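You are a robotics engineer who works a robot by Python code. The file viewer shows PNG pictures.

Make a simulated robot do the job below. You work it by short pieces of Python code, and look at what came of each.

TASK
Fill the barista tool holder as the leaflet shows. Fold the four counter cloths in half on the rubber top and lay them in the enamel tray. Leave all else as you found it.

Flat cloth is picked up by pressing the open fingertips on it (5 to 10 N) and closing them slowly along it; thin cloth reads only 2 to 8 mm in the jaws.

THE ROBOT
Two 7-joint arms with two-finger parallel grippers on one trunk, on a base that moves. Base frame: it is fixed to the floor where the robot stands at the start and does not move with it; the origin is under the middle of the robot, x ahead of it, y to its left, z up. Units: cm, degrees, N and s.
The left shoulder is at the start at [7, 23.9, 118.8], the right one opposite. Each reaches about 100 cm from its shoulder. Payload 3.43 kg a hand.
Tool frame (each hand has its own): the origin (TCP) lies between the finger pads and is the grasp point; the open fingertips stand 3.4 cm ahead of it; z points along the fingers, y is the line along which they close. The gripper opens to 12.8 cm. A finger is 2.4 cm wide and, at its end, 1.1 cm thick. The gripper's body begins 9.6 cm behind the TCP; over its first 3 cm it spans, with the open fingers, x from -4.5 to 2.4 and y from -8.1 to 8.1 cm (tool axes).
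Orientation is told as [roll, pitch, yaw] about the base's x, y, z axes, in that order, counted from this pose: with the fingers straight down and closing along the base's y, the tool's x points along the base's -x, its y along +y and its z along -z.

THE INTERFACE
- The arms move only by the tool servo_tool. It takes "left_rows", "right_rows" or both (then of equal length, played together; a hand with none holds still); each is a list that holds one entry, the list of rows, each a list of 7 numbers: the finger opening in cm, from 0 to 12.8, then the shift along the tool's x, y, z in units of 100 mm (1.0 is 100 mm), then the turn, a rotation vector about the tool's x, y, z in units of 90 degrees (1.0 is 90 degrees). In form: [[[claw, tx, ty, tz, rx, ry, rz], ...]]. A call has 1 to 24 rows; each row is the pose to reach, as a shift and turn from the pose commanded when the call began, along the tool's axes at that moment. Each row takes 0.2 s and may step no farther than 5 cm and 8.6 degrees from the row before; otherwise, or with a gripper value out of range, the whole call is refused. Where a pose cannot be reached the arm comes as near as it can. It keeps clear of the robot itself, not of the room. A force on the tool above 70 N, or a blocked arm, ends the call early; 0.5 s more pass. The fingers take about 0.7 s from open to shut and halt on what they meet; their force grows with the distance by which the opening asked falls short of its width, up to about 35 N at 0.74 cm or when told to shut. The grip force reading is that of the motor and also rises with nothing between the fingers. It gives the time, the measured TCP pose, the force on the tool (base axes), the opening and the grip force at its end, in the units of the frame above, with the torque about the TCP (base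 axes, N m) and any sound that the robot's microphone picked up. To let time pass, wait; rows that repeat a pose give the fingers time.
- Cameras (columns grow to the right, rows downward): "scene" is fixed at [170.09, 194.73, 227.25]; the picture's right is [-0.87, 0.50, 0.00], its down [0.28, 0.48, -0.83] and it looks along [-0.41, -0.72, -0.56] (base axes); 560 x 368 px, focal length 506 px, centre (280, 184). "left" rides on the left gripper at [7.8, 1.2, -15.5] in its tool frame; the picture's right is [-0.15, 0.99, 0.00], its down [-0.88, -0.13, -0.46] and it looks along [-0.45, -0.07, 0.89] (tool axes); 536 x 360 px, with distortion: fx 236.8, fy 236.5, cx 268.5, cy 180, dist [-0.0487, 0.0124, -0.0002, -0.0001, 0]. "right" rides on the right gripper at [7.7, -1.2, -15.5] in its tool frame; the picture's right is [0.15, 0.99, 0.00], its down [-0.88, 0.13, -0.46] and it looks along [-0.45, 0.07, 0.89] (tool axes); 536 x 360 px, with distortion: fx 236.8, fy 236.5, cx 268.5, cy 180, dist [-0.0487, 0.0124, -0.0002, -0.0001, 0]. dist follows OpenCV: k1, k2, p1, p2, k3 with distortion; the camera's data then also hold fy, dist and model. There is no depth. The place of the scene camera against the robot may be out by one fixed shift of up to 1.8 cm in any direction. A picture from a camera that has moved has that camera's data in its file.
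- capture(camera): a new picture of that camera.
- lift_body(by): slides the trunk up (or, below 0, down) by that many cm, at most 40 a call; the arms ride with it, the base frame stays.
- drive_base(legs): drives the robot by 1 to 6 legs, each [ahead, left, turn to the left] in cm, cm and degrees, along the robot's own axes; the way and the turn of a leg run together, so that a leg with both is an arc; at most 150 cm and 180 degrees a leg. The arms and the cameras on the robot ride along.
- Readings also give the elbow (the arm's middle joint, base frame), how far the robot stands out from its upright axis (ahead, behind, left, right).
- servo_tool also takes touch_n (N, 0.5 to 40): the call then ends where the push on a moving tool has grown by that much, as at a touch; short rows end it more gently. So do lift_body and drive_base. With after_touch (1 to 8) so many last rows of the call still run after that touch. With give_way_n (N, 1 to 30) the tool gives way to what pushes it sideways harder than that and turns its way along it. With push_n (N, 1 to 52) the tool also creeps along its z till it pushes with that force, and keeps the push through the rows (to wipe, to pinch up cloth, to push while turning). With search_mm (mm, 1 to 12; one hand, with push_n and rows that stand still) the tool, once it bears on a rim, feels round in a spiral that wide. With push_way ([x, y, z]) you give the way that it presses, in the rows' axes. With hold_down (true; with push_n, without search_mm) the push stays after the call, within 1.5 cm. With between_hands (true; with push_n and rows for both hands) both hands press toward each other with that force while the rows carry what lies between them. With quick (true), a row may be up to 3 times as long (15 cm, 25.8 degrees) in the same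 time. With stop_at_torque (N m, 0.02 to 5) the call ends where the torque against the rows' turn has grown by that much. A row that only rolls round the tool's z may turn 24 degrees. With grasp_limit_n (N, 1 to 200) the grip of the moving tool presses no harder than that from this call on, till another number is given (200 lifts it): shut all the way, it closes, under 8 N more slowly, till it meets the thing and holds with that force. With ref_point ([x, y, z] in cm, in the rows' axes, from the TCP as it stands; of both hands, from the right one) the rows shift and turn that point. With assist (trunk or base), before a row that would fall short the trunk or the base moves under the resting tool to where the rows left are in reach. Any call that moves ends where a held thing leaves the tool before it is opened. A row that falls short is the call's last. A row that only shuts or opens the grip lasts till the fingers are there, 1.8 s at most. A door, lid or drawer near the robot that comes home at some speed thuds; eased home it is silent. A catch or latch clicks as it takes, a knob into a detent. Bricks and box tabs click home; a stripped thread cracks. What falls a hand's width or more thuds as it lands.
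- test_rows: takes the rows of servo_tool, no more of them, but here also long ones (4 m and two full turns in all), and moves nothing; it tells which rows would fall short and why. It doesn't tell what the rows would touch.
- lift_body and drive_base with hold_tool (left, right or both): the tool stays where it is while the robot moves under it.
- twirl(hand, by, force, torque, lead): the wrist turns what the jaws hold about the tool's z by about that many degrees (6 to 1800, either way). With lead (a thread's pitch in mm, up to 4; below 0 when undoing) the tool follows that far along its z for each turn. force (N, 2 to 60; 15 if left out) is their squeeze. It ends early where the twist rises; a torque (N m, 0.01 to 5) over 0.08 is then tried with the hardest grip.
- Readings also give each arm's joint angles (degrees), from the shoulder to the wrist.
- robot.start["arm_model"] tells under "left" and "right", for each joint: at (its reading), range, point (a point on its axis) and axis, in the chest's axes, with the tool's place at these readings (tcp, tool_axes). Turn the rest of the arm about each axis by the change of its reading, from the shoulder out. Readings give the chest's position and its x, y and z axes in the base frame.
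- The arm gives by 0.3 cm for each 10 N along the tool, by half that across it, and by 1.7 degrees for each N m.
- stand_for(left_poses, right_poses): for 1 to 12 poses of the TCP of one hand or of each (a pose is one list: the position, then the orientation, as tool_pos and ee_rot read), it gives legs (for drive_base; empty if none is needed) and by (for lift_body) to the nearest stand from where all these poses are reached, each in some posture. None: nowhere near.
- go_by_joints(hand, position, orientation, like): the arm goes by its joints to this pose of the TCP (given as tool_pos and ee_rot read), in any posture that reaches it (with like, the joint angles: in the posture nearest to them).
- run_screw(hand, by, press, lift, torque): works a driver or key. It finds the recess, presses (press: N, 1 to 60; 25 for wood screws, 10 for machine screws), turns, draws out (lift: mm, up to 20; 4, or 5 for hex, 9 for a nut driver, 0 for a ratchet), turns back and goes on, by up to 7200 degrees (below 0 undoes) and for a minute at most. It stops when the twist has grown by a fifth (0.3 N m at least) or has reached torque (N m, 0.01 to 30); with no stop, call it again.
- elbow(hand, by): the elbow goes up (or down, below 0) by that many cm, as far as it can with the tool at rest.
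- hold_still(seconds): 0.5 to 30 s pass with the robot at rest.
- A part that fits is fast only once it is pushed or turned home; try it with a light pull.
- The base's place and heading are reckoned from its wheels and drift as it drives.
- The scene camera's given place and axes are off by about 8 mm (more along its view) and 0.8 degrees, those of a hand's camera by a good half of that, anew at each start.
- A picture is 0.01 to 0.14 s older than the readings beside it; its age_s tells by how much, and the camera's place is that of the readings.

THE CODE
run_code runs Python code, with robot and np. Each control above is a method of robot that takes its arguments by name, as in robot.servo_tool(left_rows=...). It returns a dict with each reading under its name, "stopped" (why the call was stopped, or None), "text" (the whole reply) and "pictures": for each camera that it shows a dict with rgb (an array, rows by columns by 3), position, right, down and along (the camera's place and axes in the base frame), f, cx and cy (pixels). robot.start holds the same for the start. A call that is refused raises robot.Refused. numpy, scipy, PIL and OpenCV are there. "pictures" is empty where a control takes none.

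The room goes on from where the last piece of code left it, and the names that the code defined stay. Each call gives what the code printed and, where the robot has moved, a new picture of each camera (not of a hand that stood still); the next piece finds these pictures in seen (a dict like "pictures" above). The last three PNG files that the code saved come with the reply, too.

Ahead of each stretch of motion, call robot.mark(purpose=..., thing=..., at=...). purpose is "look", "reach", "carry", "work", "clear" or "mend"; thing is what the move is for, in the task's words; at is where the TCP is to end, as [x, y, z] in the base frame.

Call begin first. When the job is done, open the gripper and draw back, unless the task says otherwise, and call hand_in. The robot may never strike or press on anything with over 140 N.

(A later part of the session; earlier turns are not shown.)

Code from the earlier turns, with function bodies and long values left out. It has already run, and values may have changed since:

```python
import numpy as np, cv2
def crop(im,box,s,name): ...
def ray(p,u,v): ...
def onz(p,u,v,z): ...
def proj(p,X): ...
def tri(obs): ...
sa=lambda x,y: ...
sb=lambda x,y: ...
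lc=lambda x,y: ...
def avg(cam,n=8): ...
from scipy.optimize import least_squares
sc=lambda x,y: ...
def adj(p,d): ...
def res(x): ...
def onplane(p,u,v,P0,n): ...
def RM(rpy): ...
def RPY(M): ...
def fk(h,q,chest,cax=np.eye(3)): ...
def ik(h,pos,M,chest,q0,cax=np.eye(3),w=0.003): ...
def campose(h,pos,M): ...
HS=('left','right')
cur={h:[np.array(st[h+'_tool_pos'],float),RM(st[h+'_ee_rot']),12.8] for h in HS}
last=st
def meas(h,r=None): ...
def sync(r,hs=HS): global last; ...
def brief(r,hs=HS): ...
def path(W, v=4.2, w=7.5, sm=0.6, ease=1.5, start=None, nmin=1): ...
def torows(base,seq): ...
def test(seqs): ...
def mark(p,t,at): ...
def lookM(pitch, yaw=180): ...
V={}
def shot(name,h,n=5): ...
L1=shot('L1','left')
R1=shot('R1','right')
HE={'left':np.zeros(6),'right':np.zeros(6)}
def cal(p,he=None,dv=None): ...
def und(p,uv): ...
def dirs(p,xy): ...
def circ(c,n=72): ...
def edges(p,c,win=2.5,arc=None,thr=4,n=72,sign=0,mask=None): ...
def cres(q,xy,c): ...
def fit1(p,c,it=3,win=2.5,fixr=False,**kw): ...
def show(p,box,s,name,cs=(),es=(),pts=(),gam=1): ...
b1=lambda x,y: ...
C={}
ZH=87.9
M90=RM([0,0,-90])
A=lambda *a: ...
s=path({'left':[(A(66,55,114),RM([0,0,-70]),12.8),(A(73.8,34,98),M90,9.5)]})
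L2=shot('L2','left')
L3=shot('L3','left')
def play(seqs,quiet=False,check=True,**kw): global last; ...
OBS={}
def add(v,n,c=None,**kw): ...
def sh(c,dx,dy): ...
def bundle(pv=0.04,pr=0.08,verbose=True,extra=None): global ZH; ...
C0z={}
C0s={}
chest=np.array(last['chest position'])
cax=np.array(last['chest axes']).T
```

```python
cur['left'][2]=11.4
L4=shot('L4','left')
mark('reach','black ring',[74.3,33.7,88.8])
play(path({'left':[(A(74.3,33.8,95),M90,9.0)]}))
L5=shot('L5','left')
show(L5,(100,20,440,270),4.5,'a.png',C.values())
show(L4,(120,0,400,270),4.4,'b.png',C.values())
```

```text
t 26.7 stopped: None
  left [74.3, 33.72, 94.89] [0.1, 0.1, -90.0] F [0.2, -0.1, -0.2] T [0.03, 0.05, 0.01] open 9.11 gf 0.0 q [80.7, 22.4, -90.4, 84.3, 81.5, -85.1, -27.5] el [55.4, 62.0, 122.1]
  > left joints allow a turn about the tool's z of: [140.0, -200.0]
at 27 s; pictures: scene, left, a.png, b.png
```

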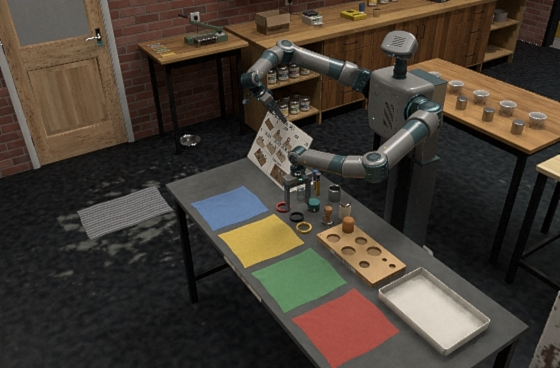

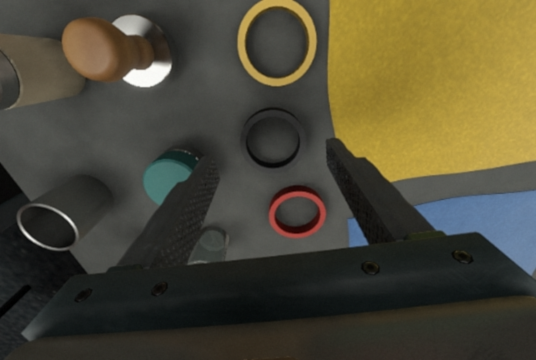

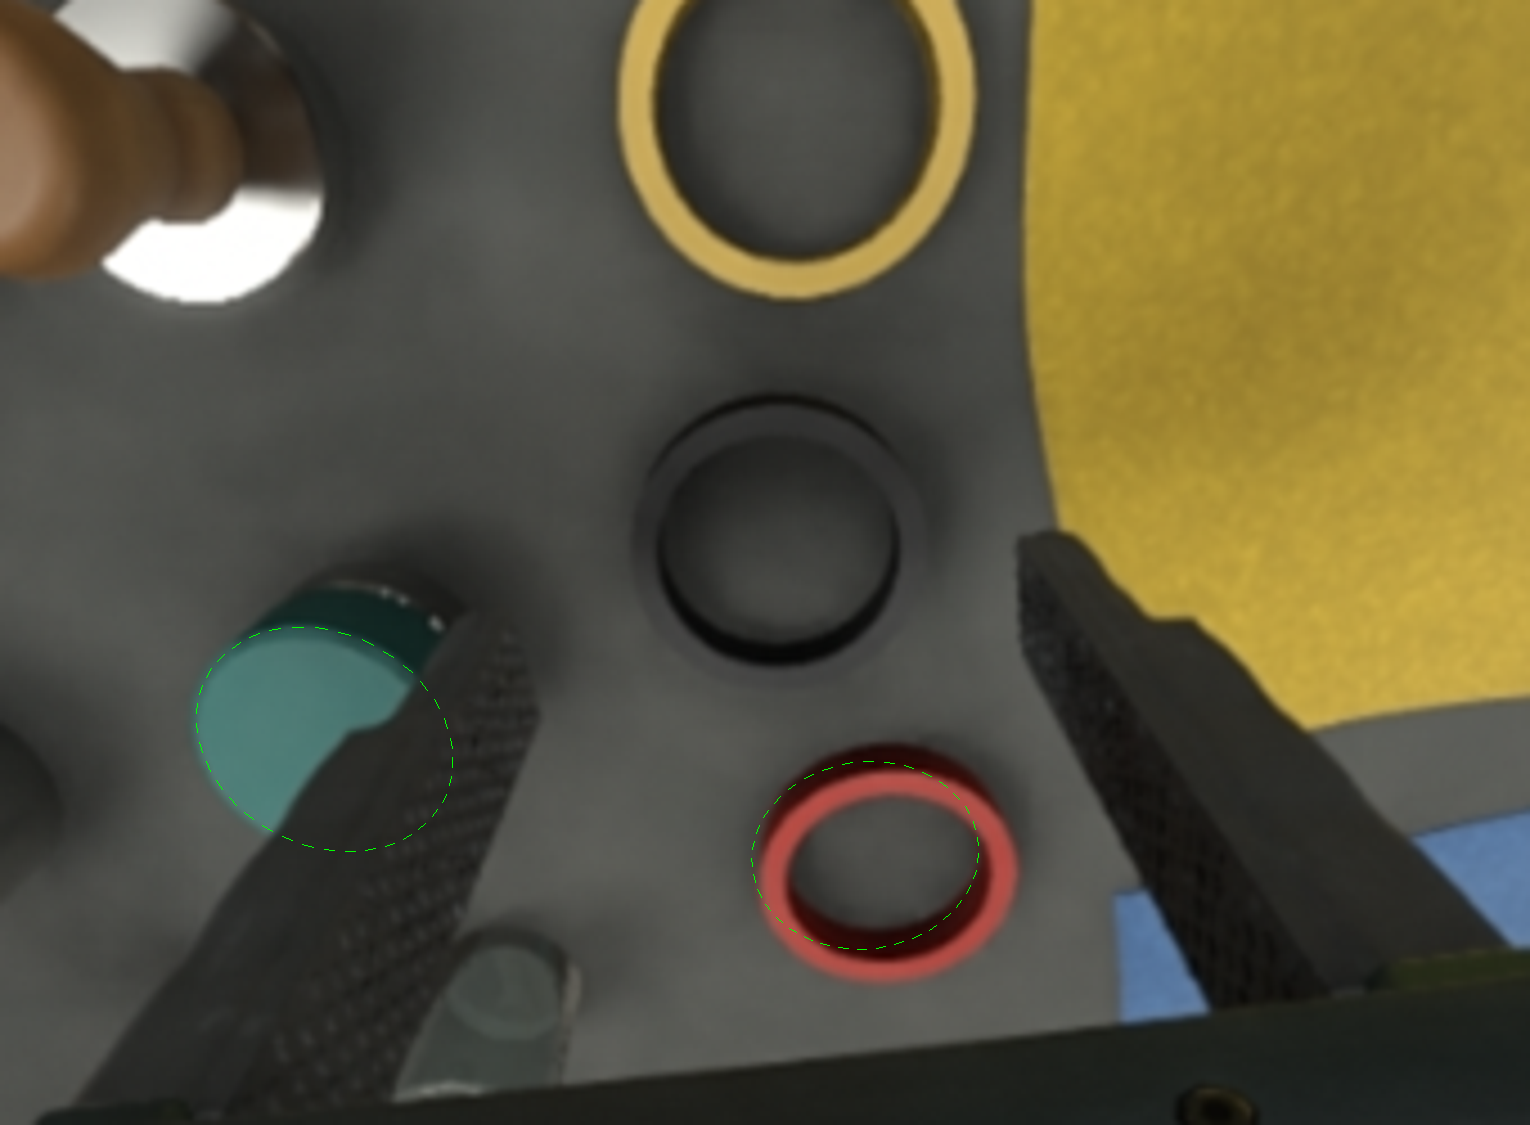

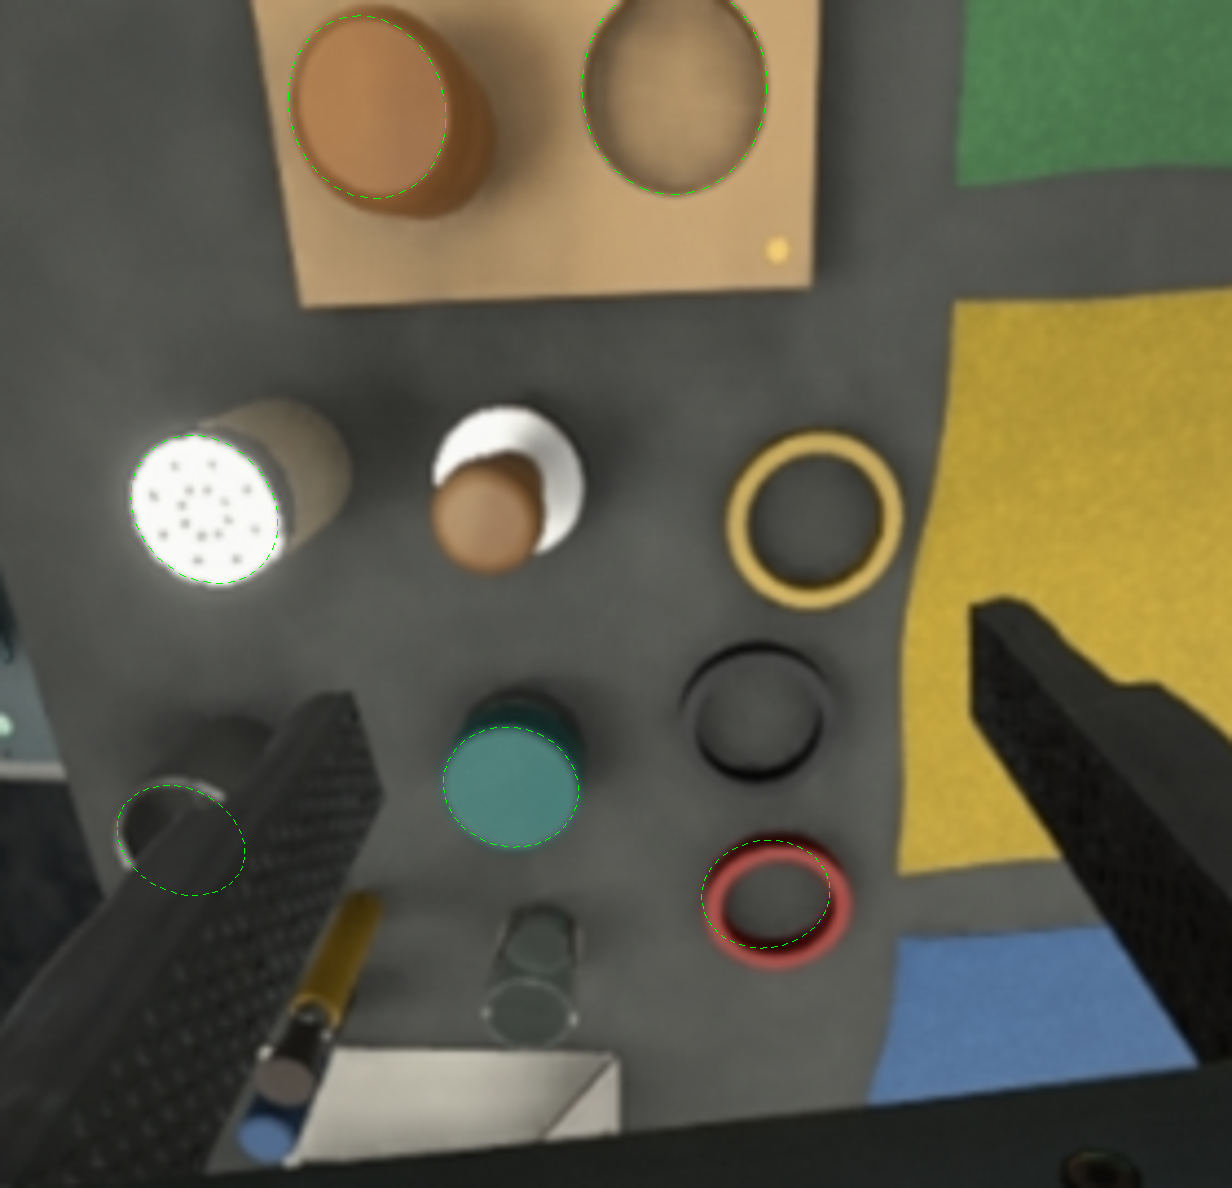

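```python
b5=lambda x,y:(100+x/4.5-.5,20+y/4.5-.5)
C['yel']=np.r_[onz(cal(L5),*b5(797,98),86.3),3.5];C['red']=np.r_[onz(cal(L5),*b5(888,875),86.3),3.5]
C['yel']=fit1(L3,C['yel'],sign=-1,win=3)[0];C['red']=fit1(L5,C['red'],win=2)[0]
for v in('L2','L3','L4','L5','R1'):add(v,'yel',sign=-1,win=2)
for v in('L1','L3','L4','L5','R1'):add(v,'red',sign=-1,win=1.5,thr=3)
add('L4','teal');add('L4','h_tamper');add('L4','shaker');add('L5','teal',arc=(130,280))
bundle()
for v in('L1','L2','L3','L4'):print(v,fit1(V[v],A(61.65,55.3,94,2.1),thr=2,win=1.5)[0])
cb,e,er=fit1(L5,np.r_[onz(cal(L5),*b5(779,550),86.3),2.75],thr=1.5,win=1.5);print(cb,er)
show(L5,(200,0,360,250),5,'a.png',[C['yel'],C['red'],cb,cb+A(0,0,0,.7)],[e],gam=.6)
show(L3,(160,0,240,70),12,'b.png',[A(61.65,55.3,ZH,2.6),A(61.65,55.3,93.5,2.6)])
show(L1,(180,105,240,160),14,'c.png',[A(61.65,55.3,ZH,2.6),A(61.65,55.3,93.5,2.6)])
```

```text
L2 yel [76.34 42.14 86.3   3.5 ] 72 0.1
L3 yel [76.27 42.29 86.3   3.5 ] 72 0.07
L4 yel [76.26 42.27 86.3   3.5 ] 72 0.02
L5 yel [76.14 42.44 86.3   3.52] 60 0.07
R1 yel [76.66 42.75 86.3   3.53] 68 0.11
L1 red [76.46 23.62 86.3   3.55] 72 0.12
L3 red [76.29 23.62 86.3   3.52] 72 0.12
L4 red [76.28 23.64 86.3   3.53] 72 0.11
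L5 red [76.15 23.6  86.3   3.53] 72 0.09
R1 red [76.74 24.21 86.3   3.55] 72 0.11
L4 teal [64.06 31.67 89.76  2.8 ] 72 0.2
L4 h_tamper [70.1  56.7  88.19  3.02] 54 0.03
L4 shaker [54.93 43.87 94.    2.45] 72 0.1
L5 teal [63.89 31.58 89.76  2.72] 21 0.09
cost 144.2 HE {'left': array([-0.27, -0.31,  0.12, -0.05, -0.28,  0.12]), 'right': array([-0.07,  0.13, -0.07, -0.09, -0.14, -0.14])} sd [0.11 0.1  0.2  0.08 0.09 0.2 ] ZH 88.2 0.22
  h_blue [59.91 83.15 88.2   1.38] [0.14 0.11 0.22 0.01]
  h_brush [60.16 78.64 88.2   1.07] [0.13 0.1  0.22 0.01]
  h_cup [60.53 72.32 88.2   3.12] [0.11 0.1  0.22 0.01]
  h_glass [68.88 76.63 88.2   2.2 ] [0.13 0.12 0.22 0.01]
  h_shaker [61.   64.16 88.2   2.73] [0.09 0.09 0.22 0.01]
  h_tamper [70.02 56.7  88.2   3.02] [0.09 0.1  0.22 0.01]
  h_teal [69.44 66.66 88.2   3.02] [0.11 0.11 0.22 0.01]
  red [76.09 24.09 86.93  3.46] [0.13 0.12 0.22 0.01]
  shaker [54.86 43.88 94.    2.43] [0.06 0.07 0.22 0.01]
  teal [64.   31.65 89.76  2.81] [0.09 0.09 0.21 0.01]
  yel [76.1  42.4  86.88  3.44] [0.1  0.11 0.22 0.01]
  L1 [-0.    0.    0.04 -0.02 -0.02 -0.05]
  L2 [ 0.02 -0.02 -0.03 -0.01  0.02  0.04]
  L3 [ 0.01 -0.01 -0.   -0.01 -0.    0.  ]
  L4 [-0.01  0.01  0.    0.01  0.03  0.03]
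  L5 [-0.01  0.03 -0.01  0.01 -0.08 -0.03]
  R1 [ 0.    0.    0.    0.   -0.01  0.01]
L1 [61.6  55.25 94.    2.23]
L2 [61.5 55.4 94.   2.1]
L3 [61.48 55.38 94.    2.1 ]
L4 [61.49 55.38 94.    2.11]
[74.45 33.34 86.3   2.85] 0.0856556105999648
at 27 s; pictures: a.png, b.png, c.png
```

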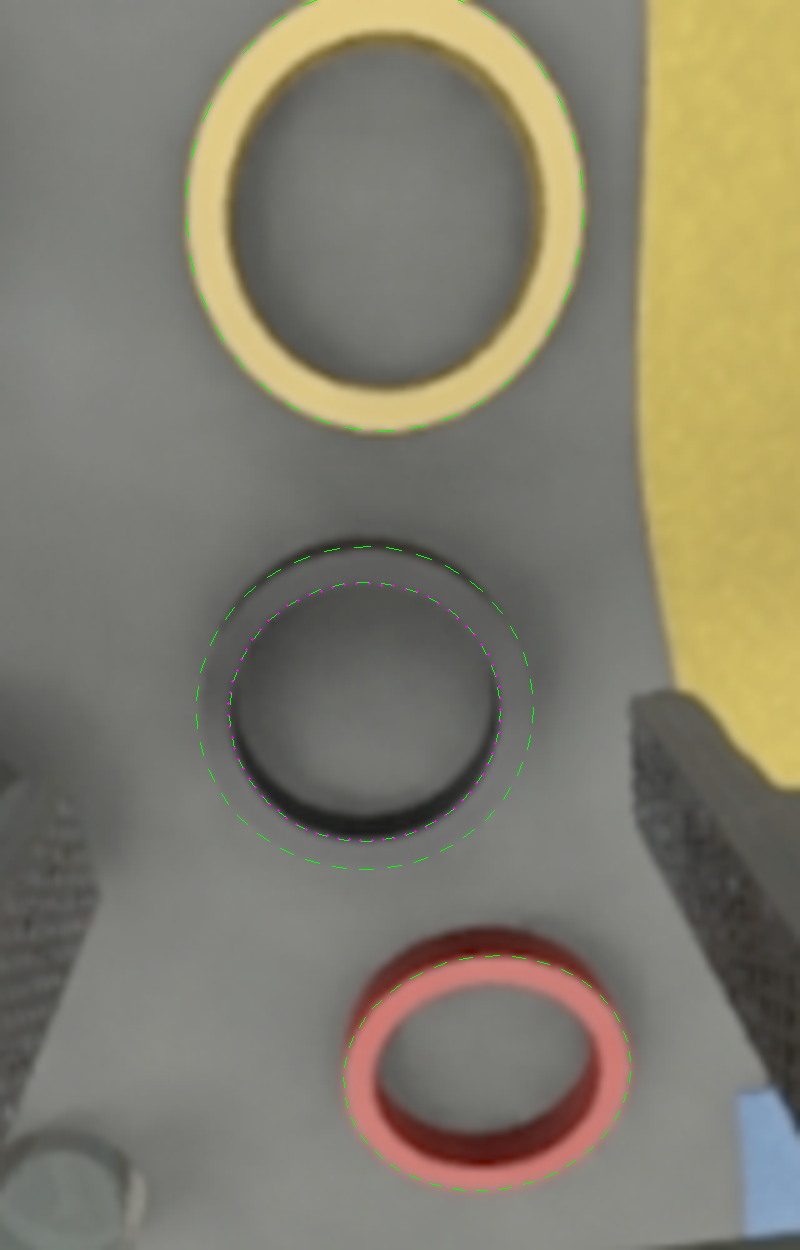

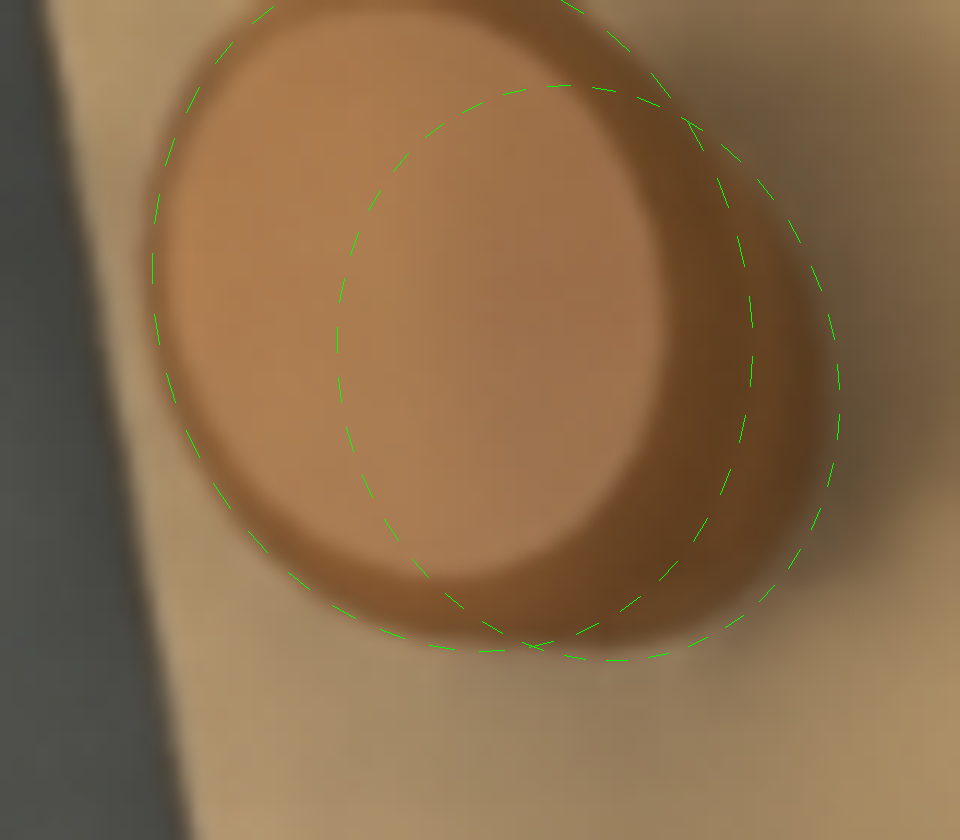

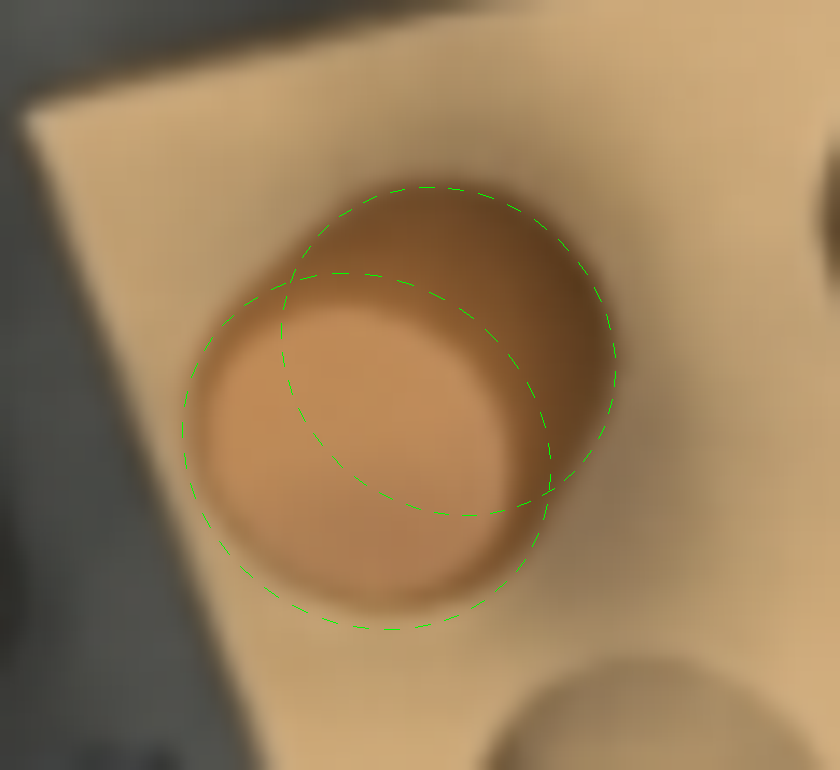

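```python
cb,e,er=fit1(L5,A(74.4,33.55,86.9,2.78),thr=1.5,win=1.5);print(cb,er)
for v in('L3','L4'):print(fit1(V[v],cb,thr=1.5,win=1.2)[0])
c=C['red'].copy();c[2]=85.3
for v in('L4','L5'):
    e=edges(V[v],c,arc=(50,130),win=2,sign=1,thr=2);xy=und(V[v],e);s=least_squares(lambda z:cres(cal(V[v]),xy,A(c[0],c[1],z[0],c[3])),[85.3]);print(v,len(e),s.x)
C['post']=A(61.5,55.35,94,2.1)
g=A(cb[0],cb[1],89.6)
mark('reach','black ring',g-A(0,0,.7))
play(path({'left':[(g,M90,8.6)]},v=3),quiet=True)
r=play(path({'left':[(g-A(0,0,1.5),M90,8.6)]},v=.25,ease=0),touch_n=3.5)
```

```text
[74.47 33.54 86.9   2.78] 0.09675871783929463
[74.46 33.58 86.9   2.8 ]
[74.47 33.58 86.9   2.8 ]
L4 17 [85.47]
L5 17 [85.49]
t 28.9 stopped: stopped in row 2 (left hand): the force on the tool changed by as much as was asked; the commanded pose now lies on the row's line, as far along as the tool got
  left [74.53, 33.42, 89.95] [-0.7, 0.2, -90.2] F [0.3, -0.6, 1.0] T [0.04, 0.11, 0.02] open 8.54 gf 0.1 q [76.7, 20.8, -91.2, 80.2, 79.0, -82.5, -29.6] el [55.2, 60.8, 119.2]
  > left joints allow a turn about the tool's z of: [140.0, -220.0]
  > stopped in row 2 (left hand): the force on the tool changed by as much as was asked; the commanded pose now lies on the row's line, as far along as the tool got
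at 29 s; pictures: scene, left
```

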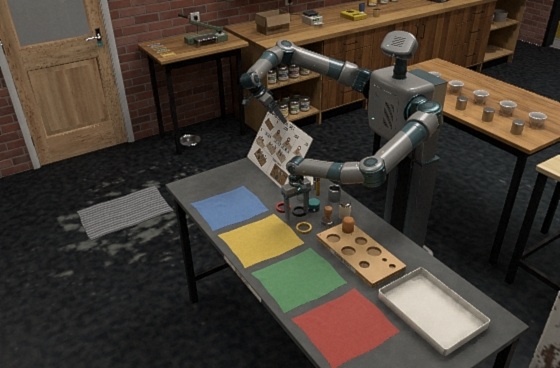

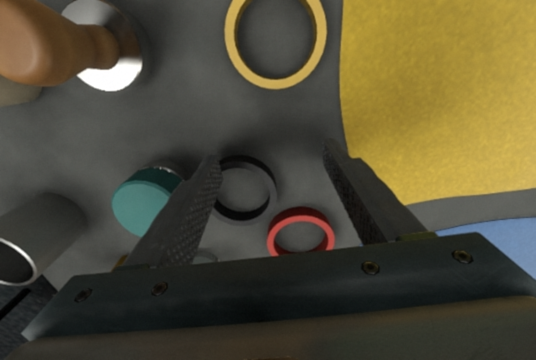

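```python
L6=shot('L6','left')
def tp(h,X,r=None):
    p,M=meas(h,r);return p+np.array(X,float)@M.T
o=last['left_opening']/2
tips=tp('left',[[1.2,o,3.4],[-1.2,o,3.4],[1.2,-o,3.4],[-1.2,-o,3.4],[0,0,0],[0,0,3.4]])
show(L6,(100,0,400,270),4.5,'a.png',[C['yel'],C['red'],cb,C['teal']],pts=[tips],gam=.6)
S1=avg('scene',4);crop(S1['rgb'],(260,160,340,240),10,'b.png')
o=9.11/2;p,M=L5['pose']
show(L5,(100,0,400,270),4.5,'c.png',[cb],pts=[p+np.array([[1.2,o,3.4],[-1.2,o,3.4],[1.2,-o,3.4],[-1.2,-o,3.4]])@M.T],gam=.6)
print(last['text'])
```

```text
t: 28.9
left_tool_pos: [74.53, 33.42, 89.95]
left_ee_rot: [-0.7, 0.2, -90.2]
left_force: [0.3, -0.6, 1.0]
left_ft_torque: [0.04, 0.11, 0.02]
left_opening: 8.54
left_gripper_force: 0.1
left_joint angles: [76.7, 20.8, -91.2, 80.2, 79.0, -82.5, -29.6]
left_elbow: [55.2, 60.8, 119.2]
right_tool_pos: [61.9, -8.43, 118.43]
right_ee_rot: [-0.1, -32.9, -179.9]
right_force: [-0.1, 0.0, 2.1]
right_ft_torque: [0.05, -0.16, -0.02]
right_opening: 12.8
right_gripper_force: 0.0
right_joint angles: [115.4, 42.8, -116.7, 85.8, -50.7, 108.8, 39.3]
right_elbow: [45.5, -26.2, 141.7]
left joints allow a turn about the tool's z of: [140.0, -220.0]
trunk travel left (down, up): [-76.8, 17.2]
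robot x, y, heading: [7.99, 24.9, -0.5]
stands out: [74.0, 30.0, 43.0, 60.0]
chest position: [8.53, 24.82, 128.67]
chest axes: [[1.0, -0.0043, -0.0048], [0.0043, 1.0, 0.0009], [0.0048, -0.0009, 1.0]]
stopped in row 2 (left hand): the force on the tool changed by as much as was asked; the commanded pose now lies on the row's line, as far along as the tool got
at 29 s; pictures: a.png, b.png, c.png
```

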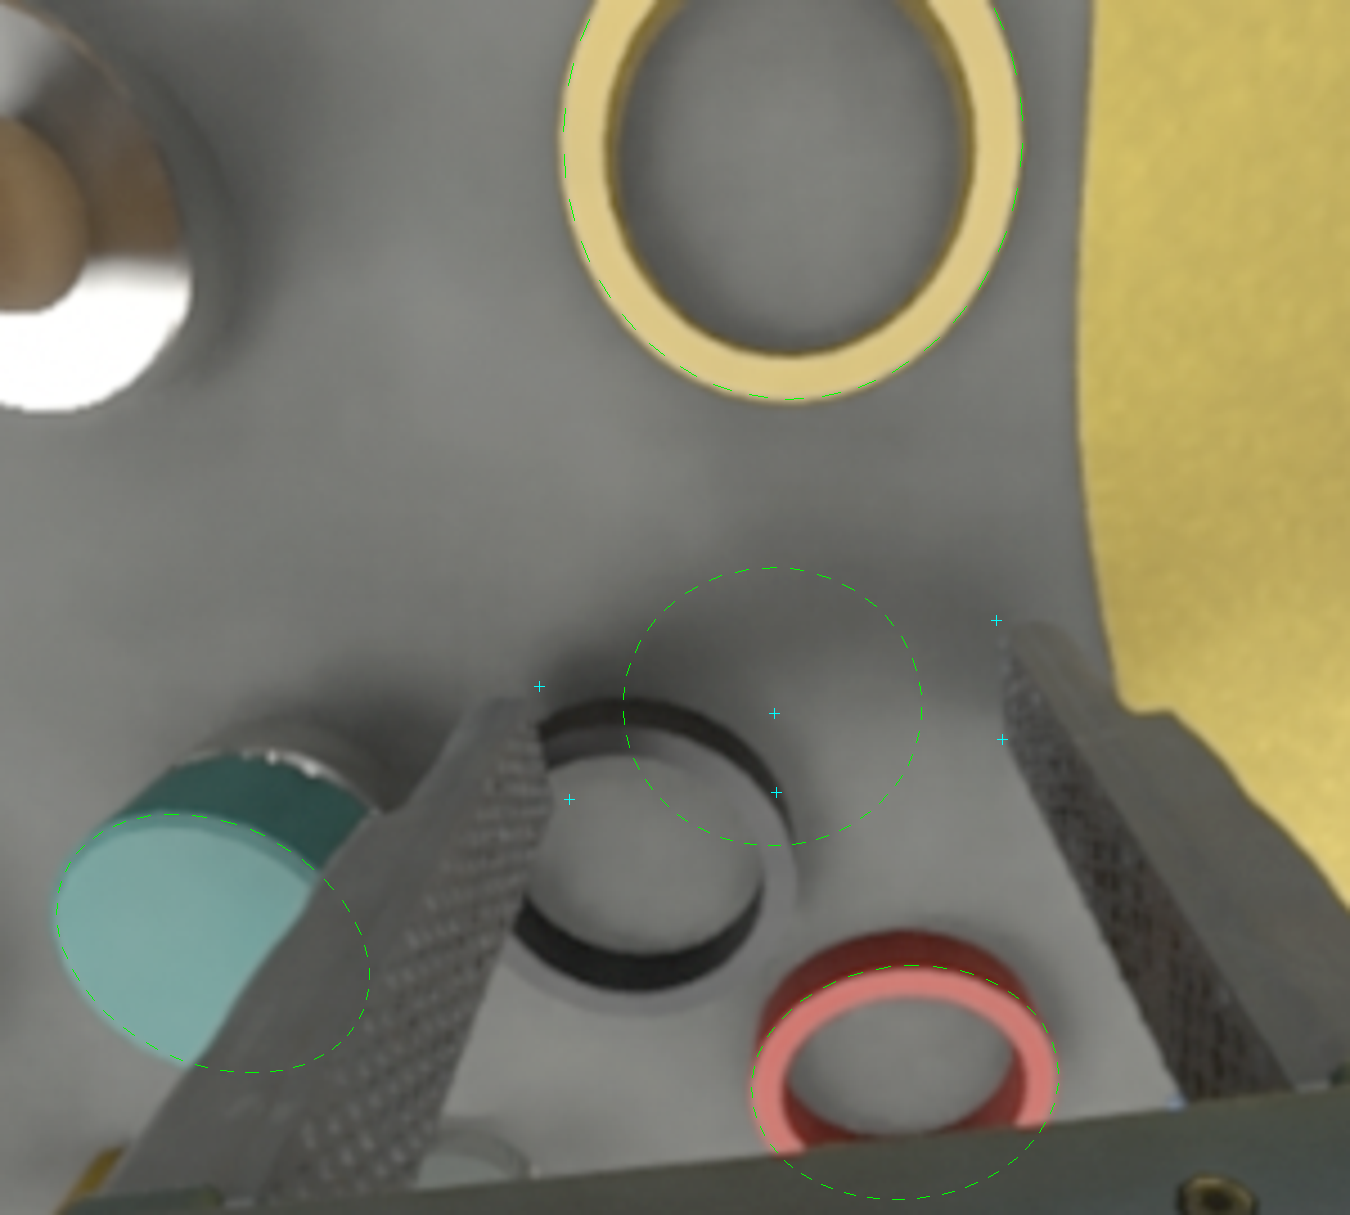

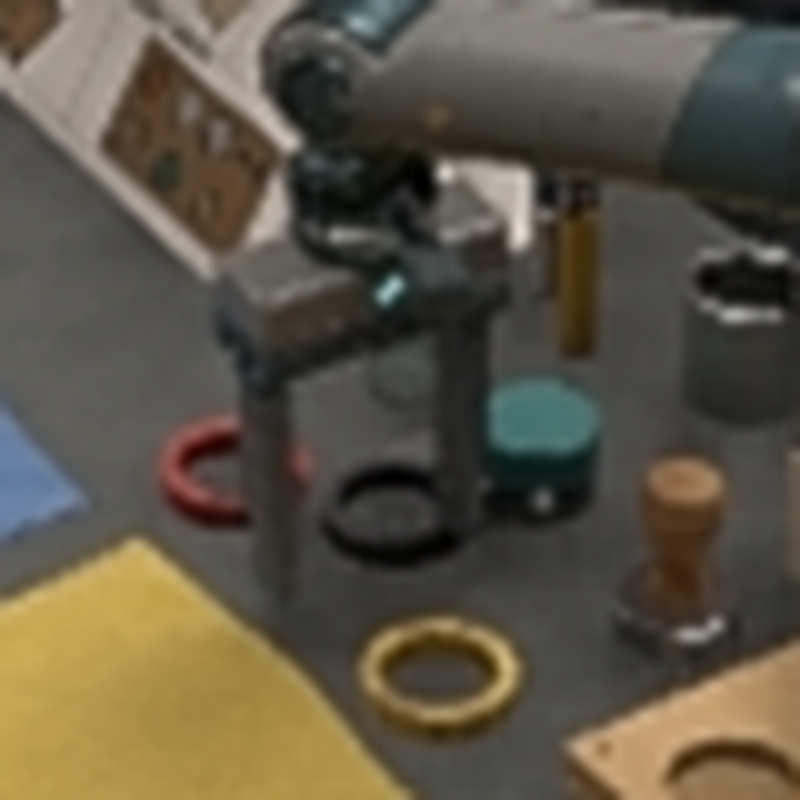

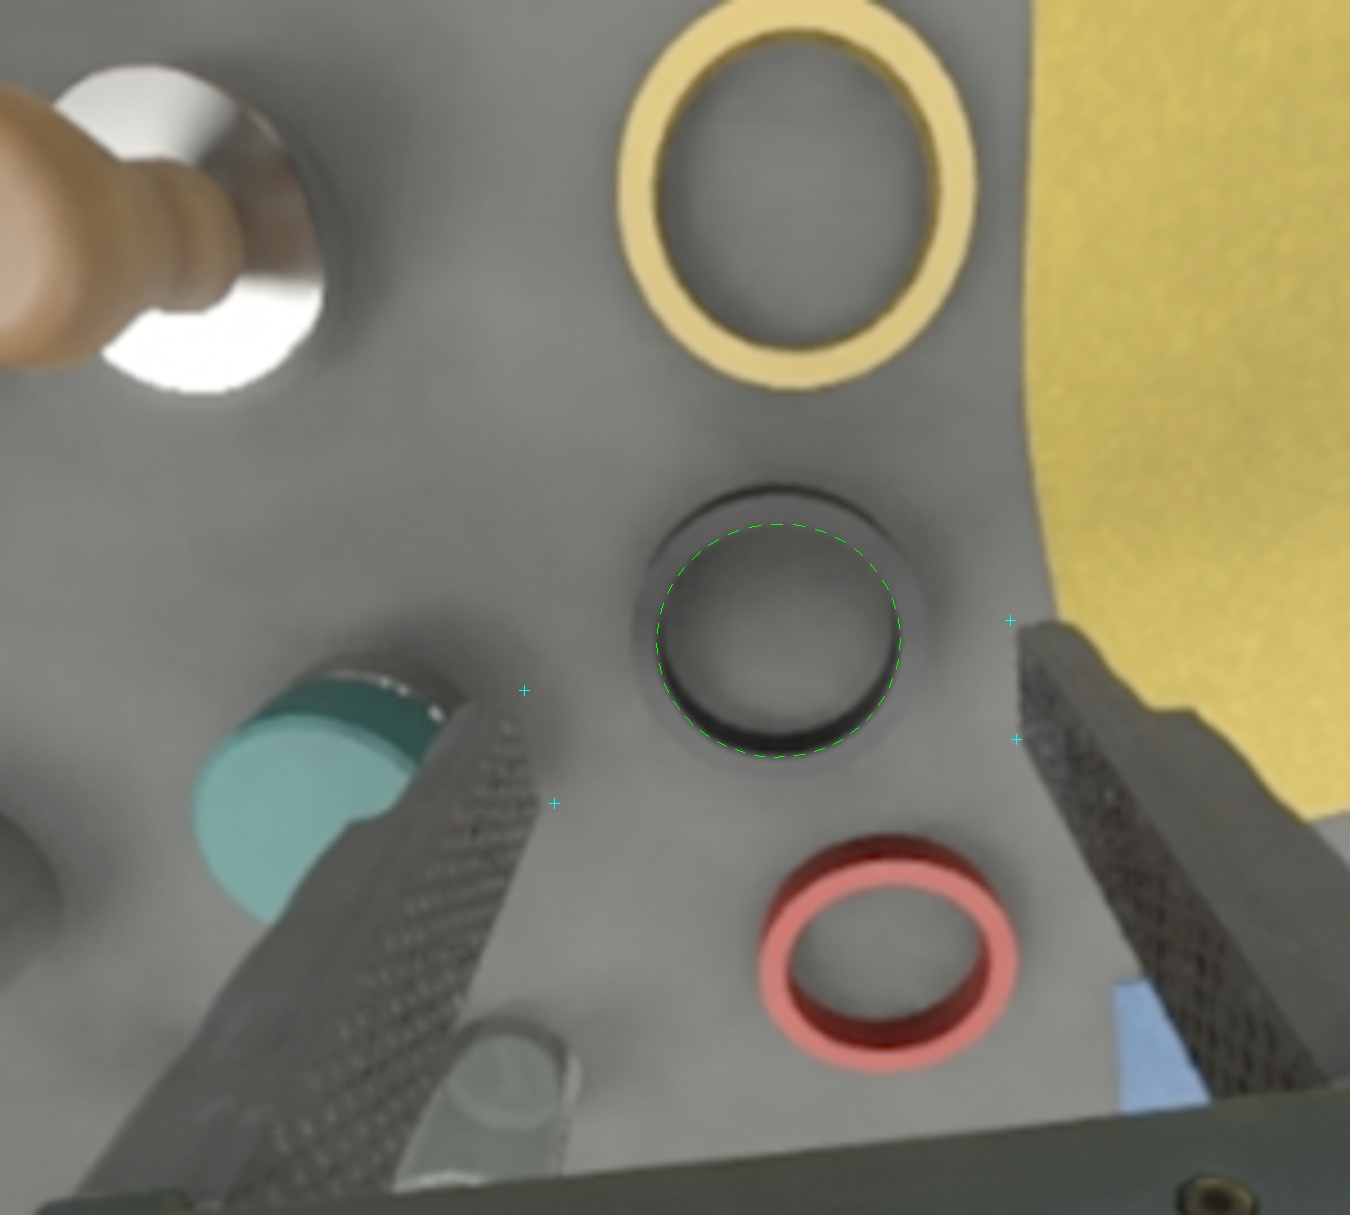

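```python
add('L6','yel',sign=-1,win=2);add('L6','red',sign=-1,win=1.5,arc=(10,170))
C0z.update(yel=86.58,red=86.58);C0s.update(yel=.08,red=.08)
bundle()
b6=lambda x,y:(100+x/4.5-.5,y/4.5-.5)
cb,e,er=fit1(L6,np.r_[onz(cal(L6),*b6(630,872),86.6),2.78],thr=1.5,win=2,arc=(230,490),fixr=True);print(cb,er)
b4=lambda x,y:(120+x/4.4-.5,y/4.4-.5)
b7=lambda x,y:(200+x/7-.5,110+y/7-.5)
print('glass rim',tri([(cal(L4),*b4(529,1013)),(cal(L1),*b1(287,464)),(cal(R1),*b7(329,637))]))
print('brush top',tri([(cal(L4),*b4(286,1082)),(cal(L1),*b1(108,342)),(cal(R1),*b7(404,492))]))
print('blue top',tri([(cal(L4),*b4(266,1138)),(cal(L1),*b1(20,301)),(cal(R1),*b7(211,351))]))
print('tamper top',tri([(cal(L4),*b4(484,523)),(cal(L1),*b1(650,406)),(cal(R1),*b7(1041,750))]))
show(L6,(100,100,400,270),4.5,'a.png',[C['yel'],C['red'],cb,cb+A(0,0,0,.7),C['teal']],[e],pts=[tips],gam=.6)
```

```text
L6 yel [76.06 42.38 86.88  3.44] 49 0.09
L6 red [76.04 24.02 86.93  3.42] 33 0.1
cost 154.3 HE {'left': array([-0.29, -0.32,  0.45, -0.01, -0.25,  0.14]), 'right': array([-0.09,  0.18,  0.19, -0.05, -0.08, -0.1 ])} sd [0.11 0.09 0.08 0.08 0.09 0.19] ZH 87.91 0.09
  h_blue [59.89 83.11 87.91  1.38] [0.14 0.1  0.09 0.01]
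  h_brush [60.14 78.61 87.91  1.07] [0.13 0.1  0.09 0.01]
  h_cup [60.5  72.29 87.9   3.12] [0.11 0.09 0.09 0.01]
  h_glass [68.85 76.59 87.91  2.19] [0.13 0.11 0.09 0.01]
  h_shaker [60.97 64.13 87.91  2.72] [0.09 0.08 0.09 0.01]
  h_tamper [69.99 56.68 87.9   3.02] [0.09 0.1  0.09 0.01]
  h_teal [69.41 66.63 87.91  3.02] [0.11 0.1  0.09 0.01]
  red [76.04 24.08 86.63  3.45] [0.11 0.11 0.06 0.01]
  shaker [54.83 43.87 93.71  2.43] [0.06 0.06 0.08 0.01]
  teal [63.96 31.65 89.47  2.81] [0.08 0.08 0.06 0.01]
  yel [76.06 42.39 86.59  3.43] [0.09 0.11 0.06 0.01]
  L1 [-0.    0.    0.04 -0.   -0.01 -0.05]
  L2 [ 0.02 -0.03 -0.03 -0.03  0.02  0.04]
  L3 [ 0.   -0.01  0.   -0.03  0.01 -0.  ]
  L4 [-0.01  0.    0.01 -0.01  0.03  0.03]
  L5 [-0.02  0.03  0.   -0.02 -0.06 -0.02]
  L6 [ 0.02 -0.   -0.04  0.08 -0.02  0.  ]
  R1 [ 0.  0. -0.  0. -0.  0.]
[71.05 30.44 86.6   2.78] 0.09615285094788173
glass rim (array([64.55, 21.11, 91.02]), [0.0, 0.02, 0.01])
brush top (array([55.77, 22.7 , 97.48]), [0.02, 0.04, 0.03])
blue top (array([53.52, 17.31, 95.32]), [0.08, 0.06, 0.05])
tamper top (array([63.97, 43.57, 93.26]), [0.04, 0.1, 0.12])
at 29 s; pictures: a.png
```

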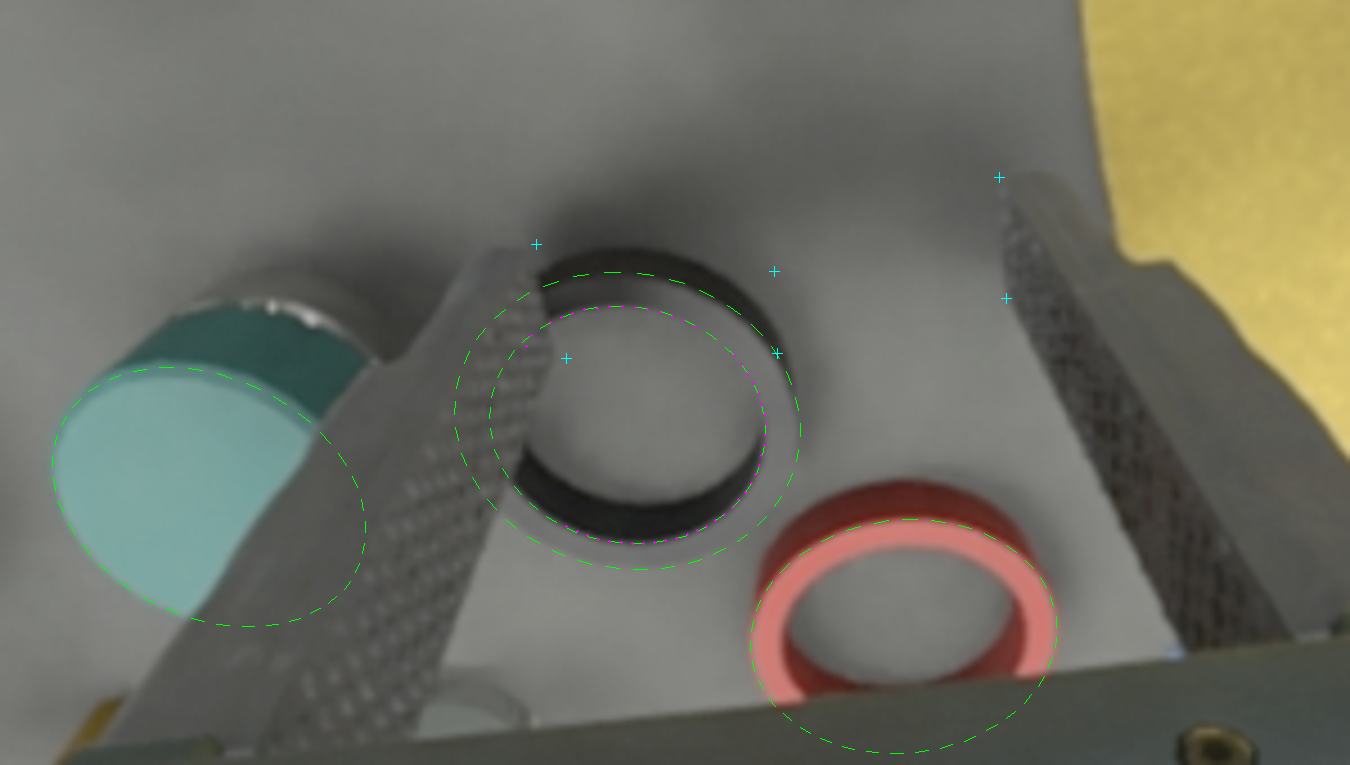

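```python
M35=RM([0,0,-38]);g=A(cb[0],cb[1],88.7)
mark('mend','black ring',g)
p=cur['left'][0]
play(path({'left':[(p+A(0,0,3.5),M90,8.6),(g+A(.5,.5,5),M35,8.6),(g+A(0,0,2.5),M35,8.6)]},v=2.5))
L7=shot('L7','left')
cb2,e,er=fit1(L7,cb,thr=1.5,win=2);print(cb2,er)
show(L7,(100,0,440,270),4,'a.png',[C['yel'],C['red'],cb2,C['teal']],[e],gam=.6)
```

```text
t 31.7 stopped: None
  left [71.03, 30.52, 91.1] [0.3, -0.8, -37.9] F [0.0, 0.0, 0.5] T [0.02, 0.0, 0.01] open 8.53 gf 0.0 q [74.6, 20.6, -87.7, 88.6, 74.8, -85.9, 30.6] el [54.9, 60.7, 117.9]
  > left joints allow a turn about the tool's z of: [200.0, -160.0]
[71.18 30.33 86.6   2.79] 0.09255159266560928
at 32 s; pictures: scene, left, a.png
```

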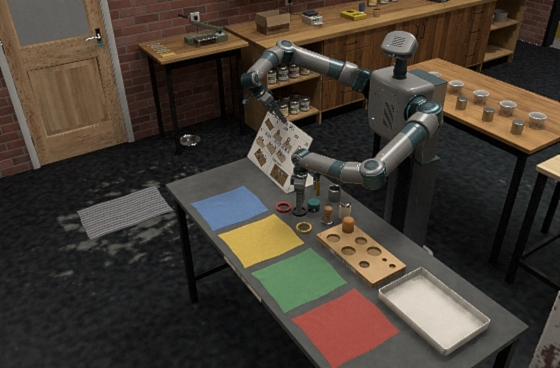

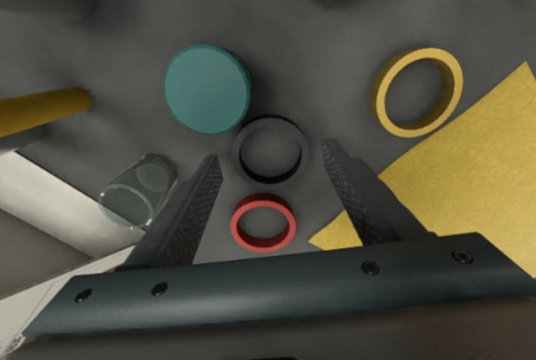

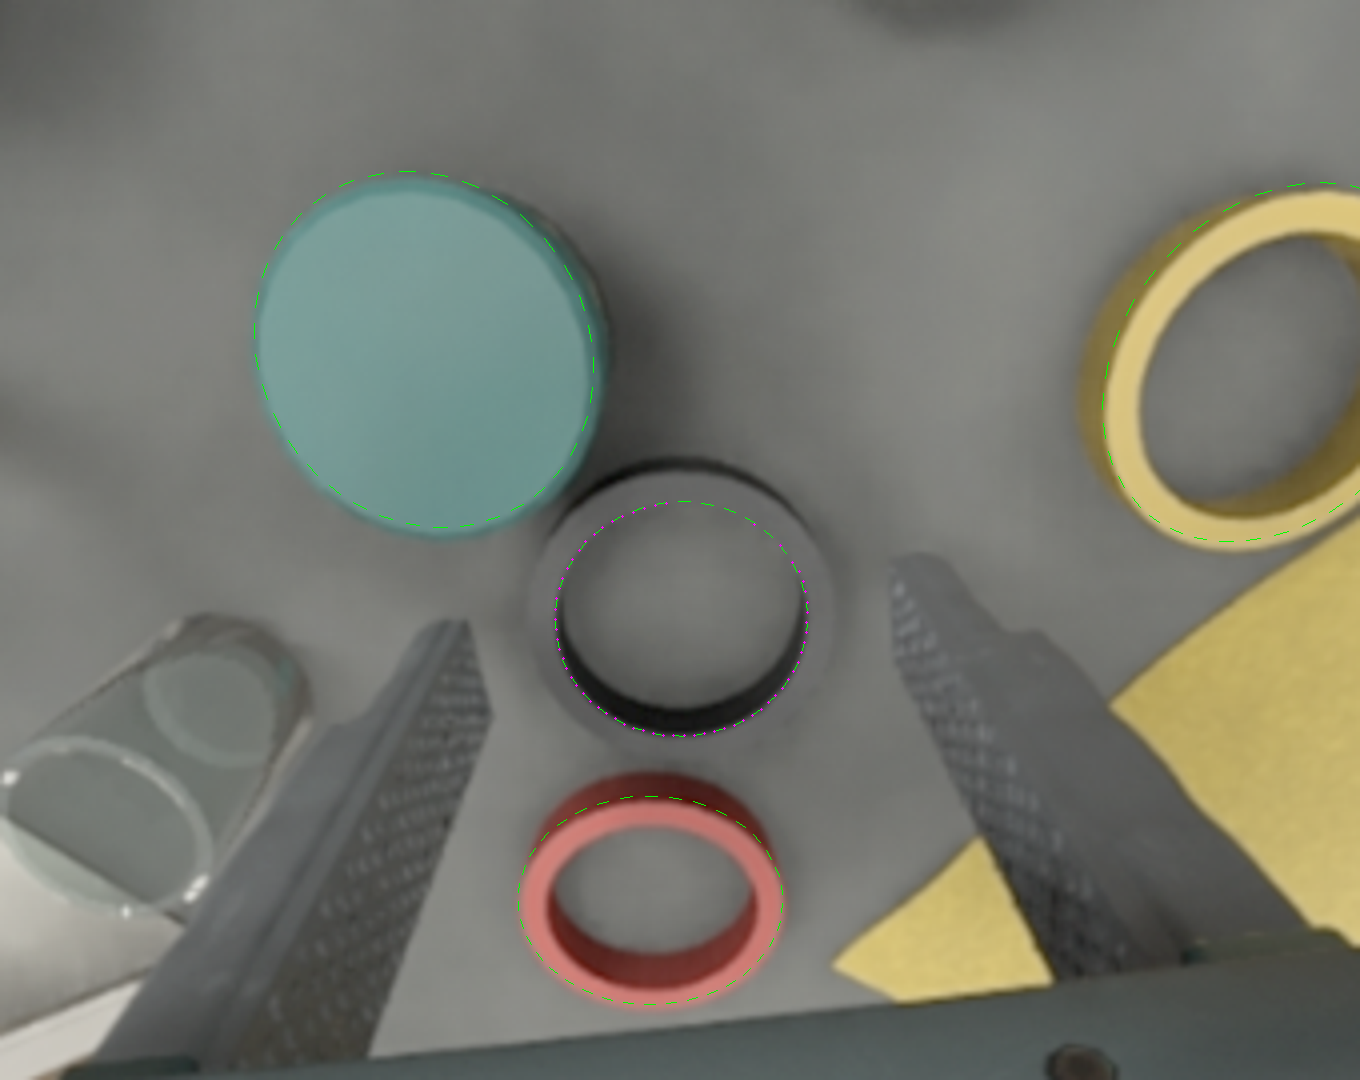

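```python
add('L7','yel',sign=-1,win=2.5);add('L7','red',sign=-1,win=1.5)
for v in('L2','L3','L4'):add(v,'post',thr=2,win=1.5)
del OBS['L5','teal']
bundle()
cb2,e,er=fit1(L7,cb,thr=1.5,win=2);print(cb2,er)
sync(last,['left'])
def grip(h,o,n=1,**kw):
    return play({h:[(cur[h][0],cur[h][1],o)]*n},check=False,**kw)
g=A(cb2[0],cb2[1],88.7)
mark('reach','black ring',g)
play(path({'left':[(g,M35,8.4)]},v=1.2,ease=1))
grip('left',0,grasp_limit_n=15)
L8=shot('L8','left')
```

```text
L7 yel [76.26 42.35 86.59  3.45] 72 0.05
L7 red [76.18 23.98 86.63  3.43] 72 0.07
L2 post [61.5  55.44 94.    2.08] 69 0.08
L3 post [61.53 55.34 94.    2.08] 61 0.07
L4 post [61.53 55.33 94.    2.09] 72 0.04
cost 152.3 HE {'left': array([-0.14, -0.18,  0.42,  0.11, -0.33, -0.08]), 'right': array([-0.07,  0.15,  0.12,  0.  , -0.16, -0.29])} sd [0.06 0.06 0.07 0.07 0.07 0.12] ZH 87.84 0.08
  h_blue [59.8  83.26 87.84  1.38] [0.1  0.07 0.08 0.01]
  h_brush [60.07 78.75 87.84  1.07] [0.1  0.07 0.08 0.01]
  h_cup [60.45 72.42 87.84  3.13] [0.09 0.06 0.08 0.01]
  h_glass [68.81 76.76 87.84  2.2 ] [0.1  0.07 0.08 0.01]
  h_shaker [60.96 64.24 87.84  2.73] [0.07 0.05 0.08 0.01]
  h_tamper [70.03 56.8  87.84  3.03] [0.07 0.05 0.08 0.01]
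  h_teal [69.4  66.78 87.84  3.02] [0.08 0.06 0.08 0.01]
  post [61.49 55.47 93.65  2.11] [0.06 0.05 0.09 0.01]
  red [76.2  24.13 86.6   3.45] [0.06 0.06 0.06 0.01]
  shaker [54.87 43.91 93.65  2.44] [0.05 0.05 0.08 0.01]
  teal [64.07 31.69 89.43  2.82] [0.05 0.05 0.06 0.01]
  yel [76.14 42.52 86.6   3.44] [0.05 0.06 0.06 0.01]
  L1 [ 0.01  0.01  0.03  0.05 -0.03 -0.07]
  L2 [ 0.   -0.04 -0.02 -0.    0.02  0.03]
  L3 [ 0.   -0.01 -0.01 -0.05 -0.01 -0.03]
  L4 [-0.01  0.02  0.01 -0.02  0.01  0.01]
  L5 [-0.    0.02  0.03  0.01  0.    0.02]
  L6 [ 0.01 -0.   -0.02  0.06 -0.01  0.02]
  L7 [-0.02 -0.   -0.03 -0.03  0.03  0.02]
  R1 [ 0.    0.   -0.   -0.   -0.01  0.01]
[71.14 30.48 86.6   2.79] 0.09282295698009208
t 33.0 stopped: None
  left [71.09, 30.45, 88.72] [0.3, -0.1, -37.9] F [0.0, -0.1, 0.0] T [0.01, 0.0, 0.02] open 8.53 gf 0.1 q [72.9, 19.8, -88.4, 86.4, 73.6, -84.7, 29.5] el [54.7, 60.2, 116.6]
  > left joints allow a turn about the tool's z of: [200.0, -160.0]
t 34.3 stopped: None
  left [71.08, 30.44, 88.7] [0.3, 0.1, -37.9] F [0.2, -0.3, -0.1] T [0.05, 0.03, 0.02] open 6.52 gf 13.1 q [72.9, 19.7, -88.4, 86.2, 73.8, -84.9, 29.4] el [54.7, 60.1, 116.6]
  > left joints allow a turn about the tool's z of: [200.0, -160.0]
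at 34 s; pictures: scene, left
```

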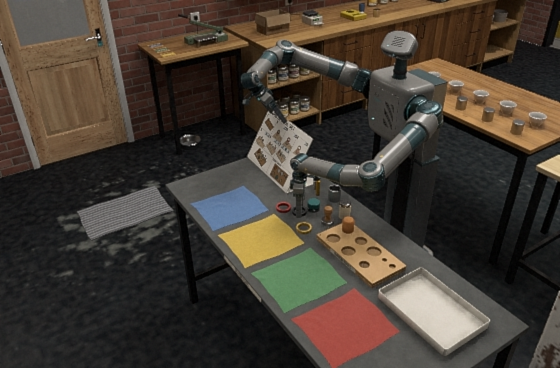

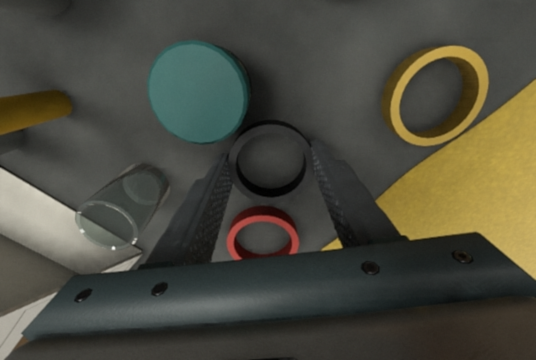

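```python
def inhand(p,c):  # circle centre in tool frame
    pos,M=p['pose'];return M.T@(c[:3]-pos)
cr,e,er=fit1(L8,cb2,thr=1.5,win=2);print(cr,er,inhand(L8,cr))
off=inhand(L8,cr)
post=C['post'];g=cur['left'][0]
t=A(post[0],post[1],0)-(M35@off)*A(1,1,0)
mark('carry','black ring',t+A(0,0,91.6))
play(path({'left':[(g+A(0,0,7),M35,0),(g+A(-1,4,11),M35,0),(t+A(0,0,100),M35,0),(t+A(0,0,98.2),M35,0)]},v=3.5))
L9=shot('L9','left')
pos,M=L9['pose'];c=np.r_[pos+M@off,2.78]
cr,e,er=fit1(L9,c,thr=1.5,win=2);print(cr,er,inhand(L9,cr))
cp,e2,er=fit1(L9,post,thr=1.5,win=2);print(cp,er)
show(L9,(130,0,440,250),4.5,'a.png',[cr,post]+[C[k] for k in C if k[:2]=='h_'],[e,e2],gam=.7)
```

```text
[71.14 30.5  86.6   2.8 ] 0.0988052829247676 [-0.01  0.08  2.1 ]
t 37.8 stopped: None
  left [61.39, 55.52, 98.24] [0.2, 0.1, -37.9] F [0.2, -0.2, -0.4] T [0.06, 0.04, 0.0] open 6.52 gf 13.2 q [77.6, 56.5, -84.6, 115.9, 81.3, -88.6, 21.5] el [40.9, 82.7, 123.4]
  > left joints allow a turn about the tool's z of: [190.0, -150.0]
[61.47 55.56 96.14  2.79] 0.10992411640561922 [-0.04  0.07  2.1 ]
[61.58 55.36 93.65  2.15] 0.20573549926299026
at 38 s; pictures: scene, left, a.png
```

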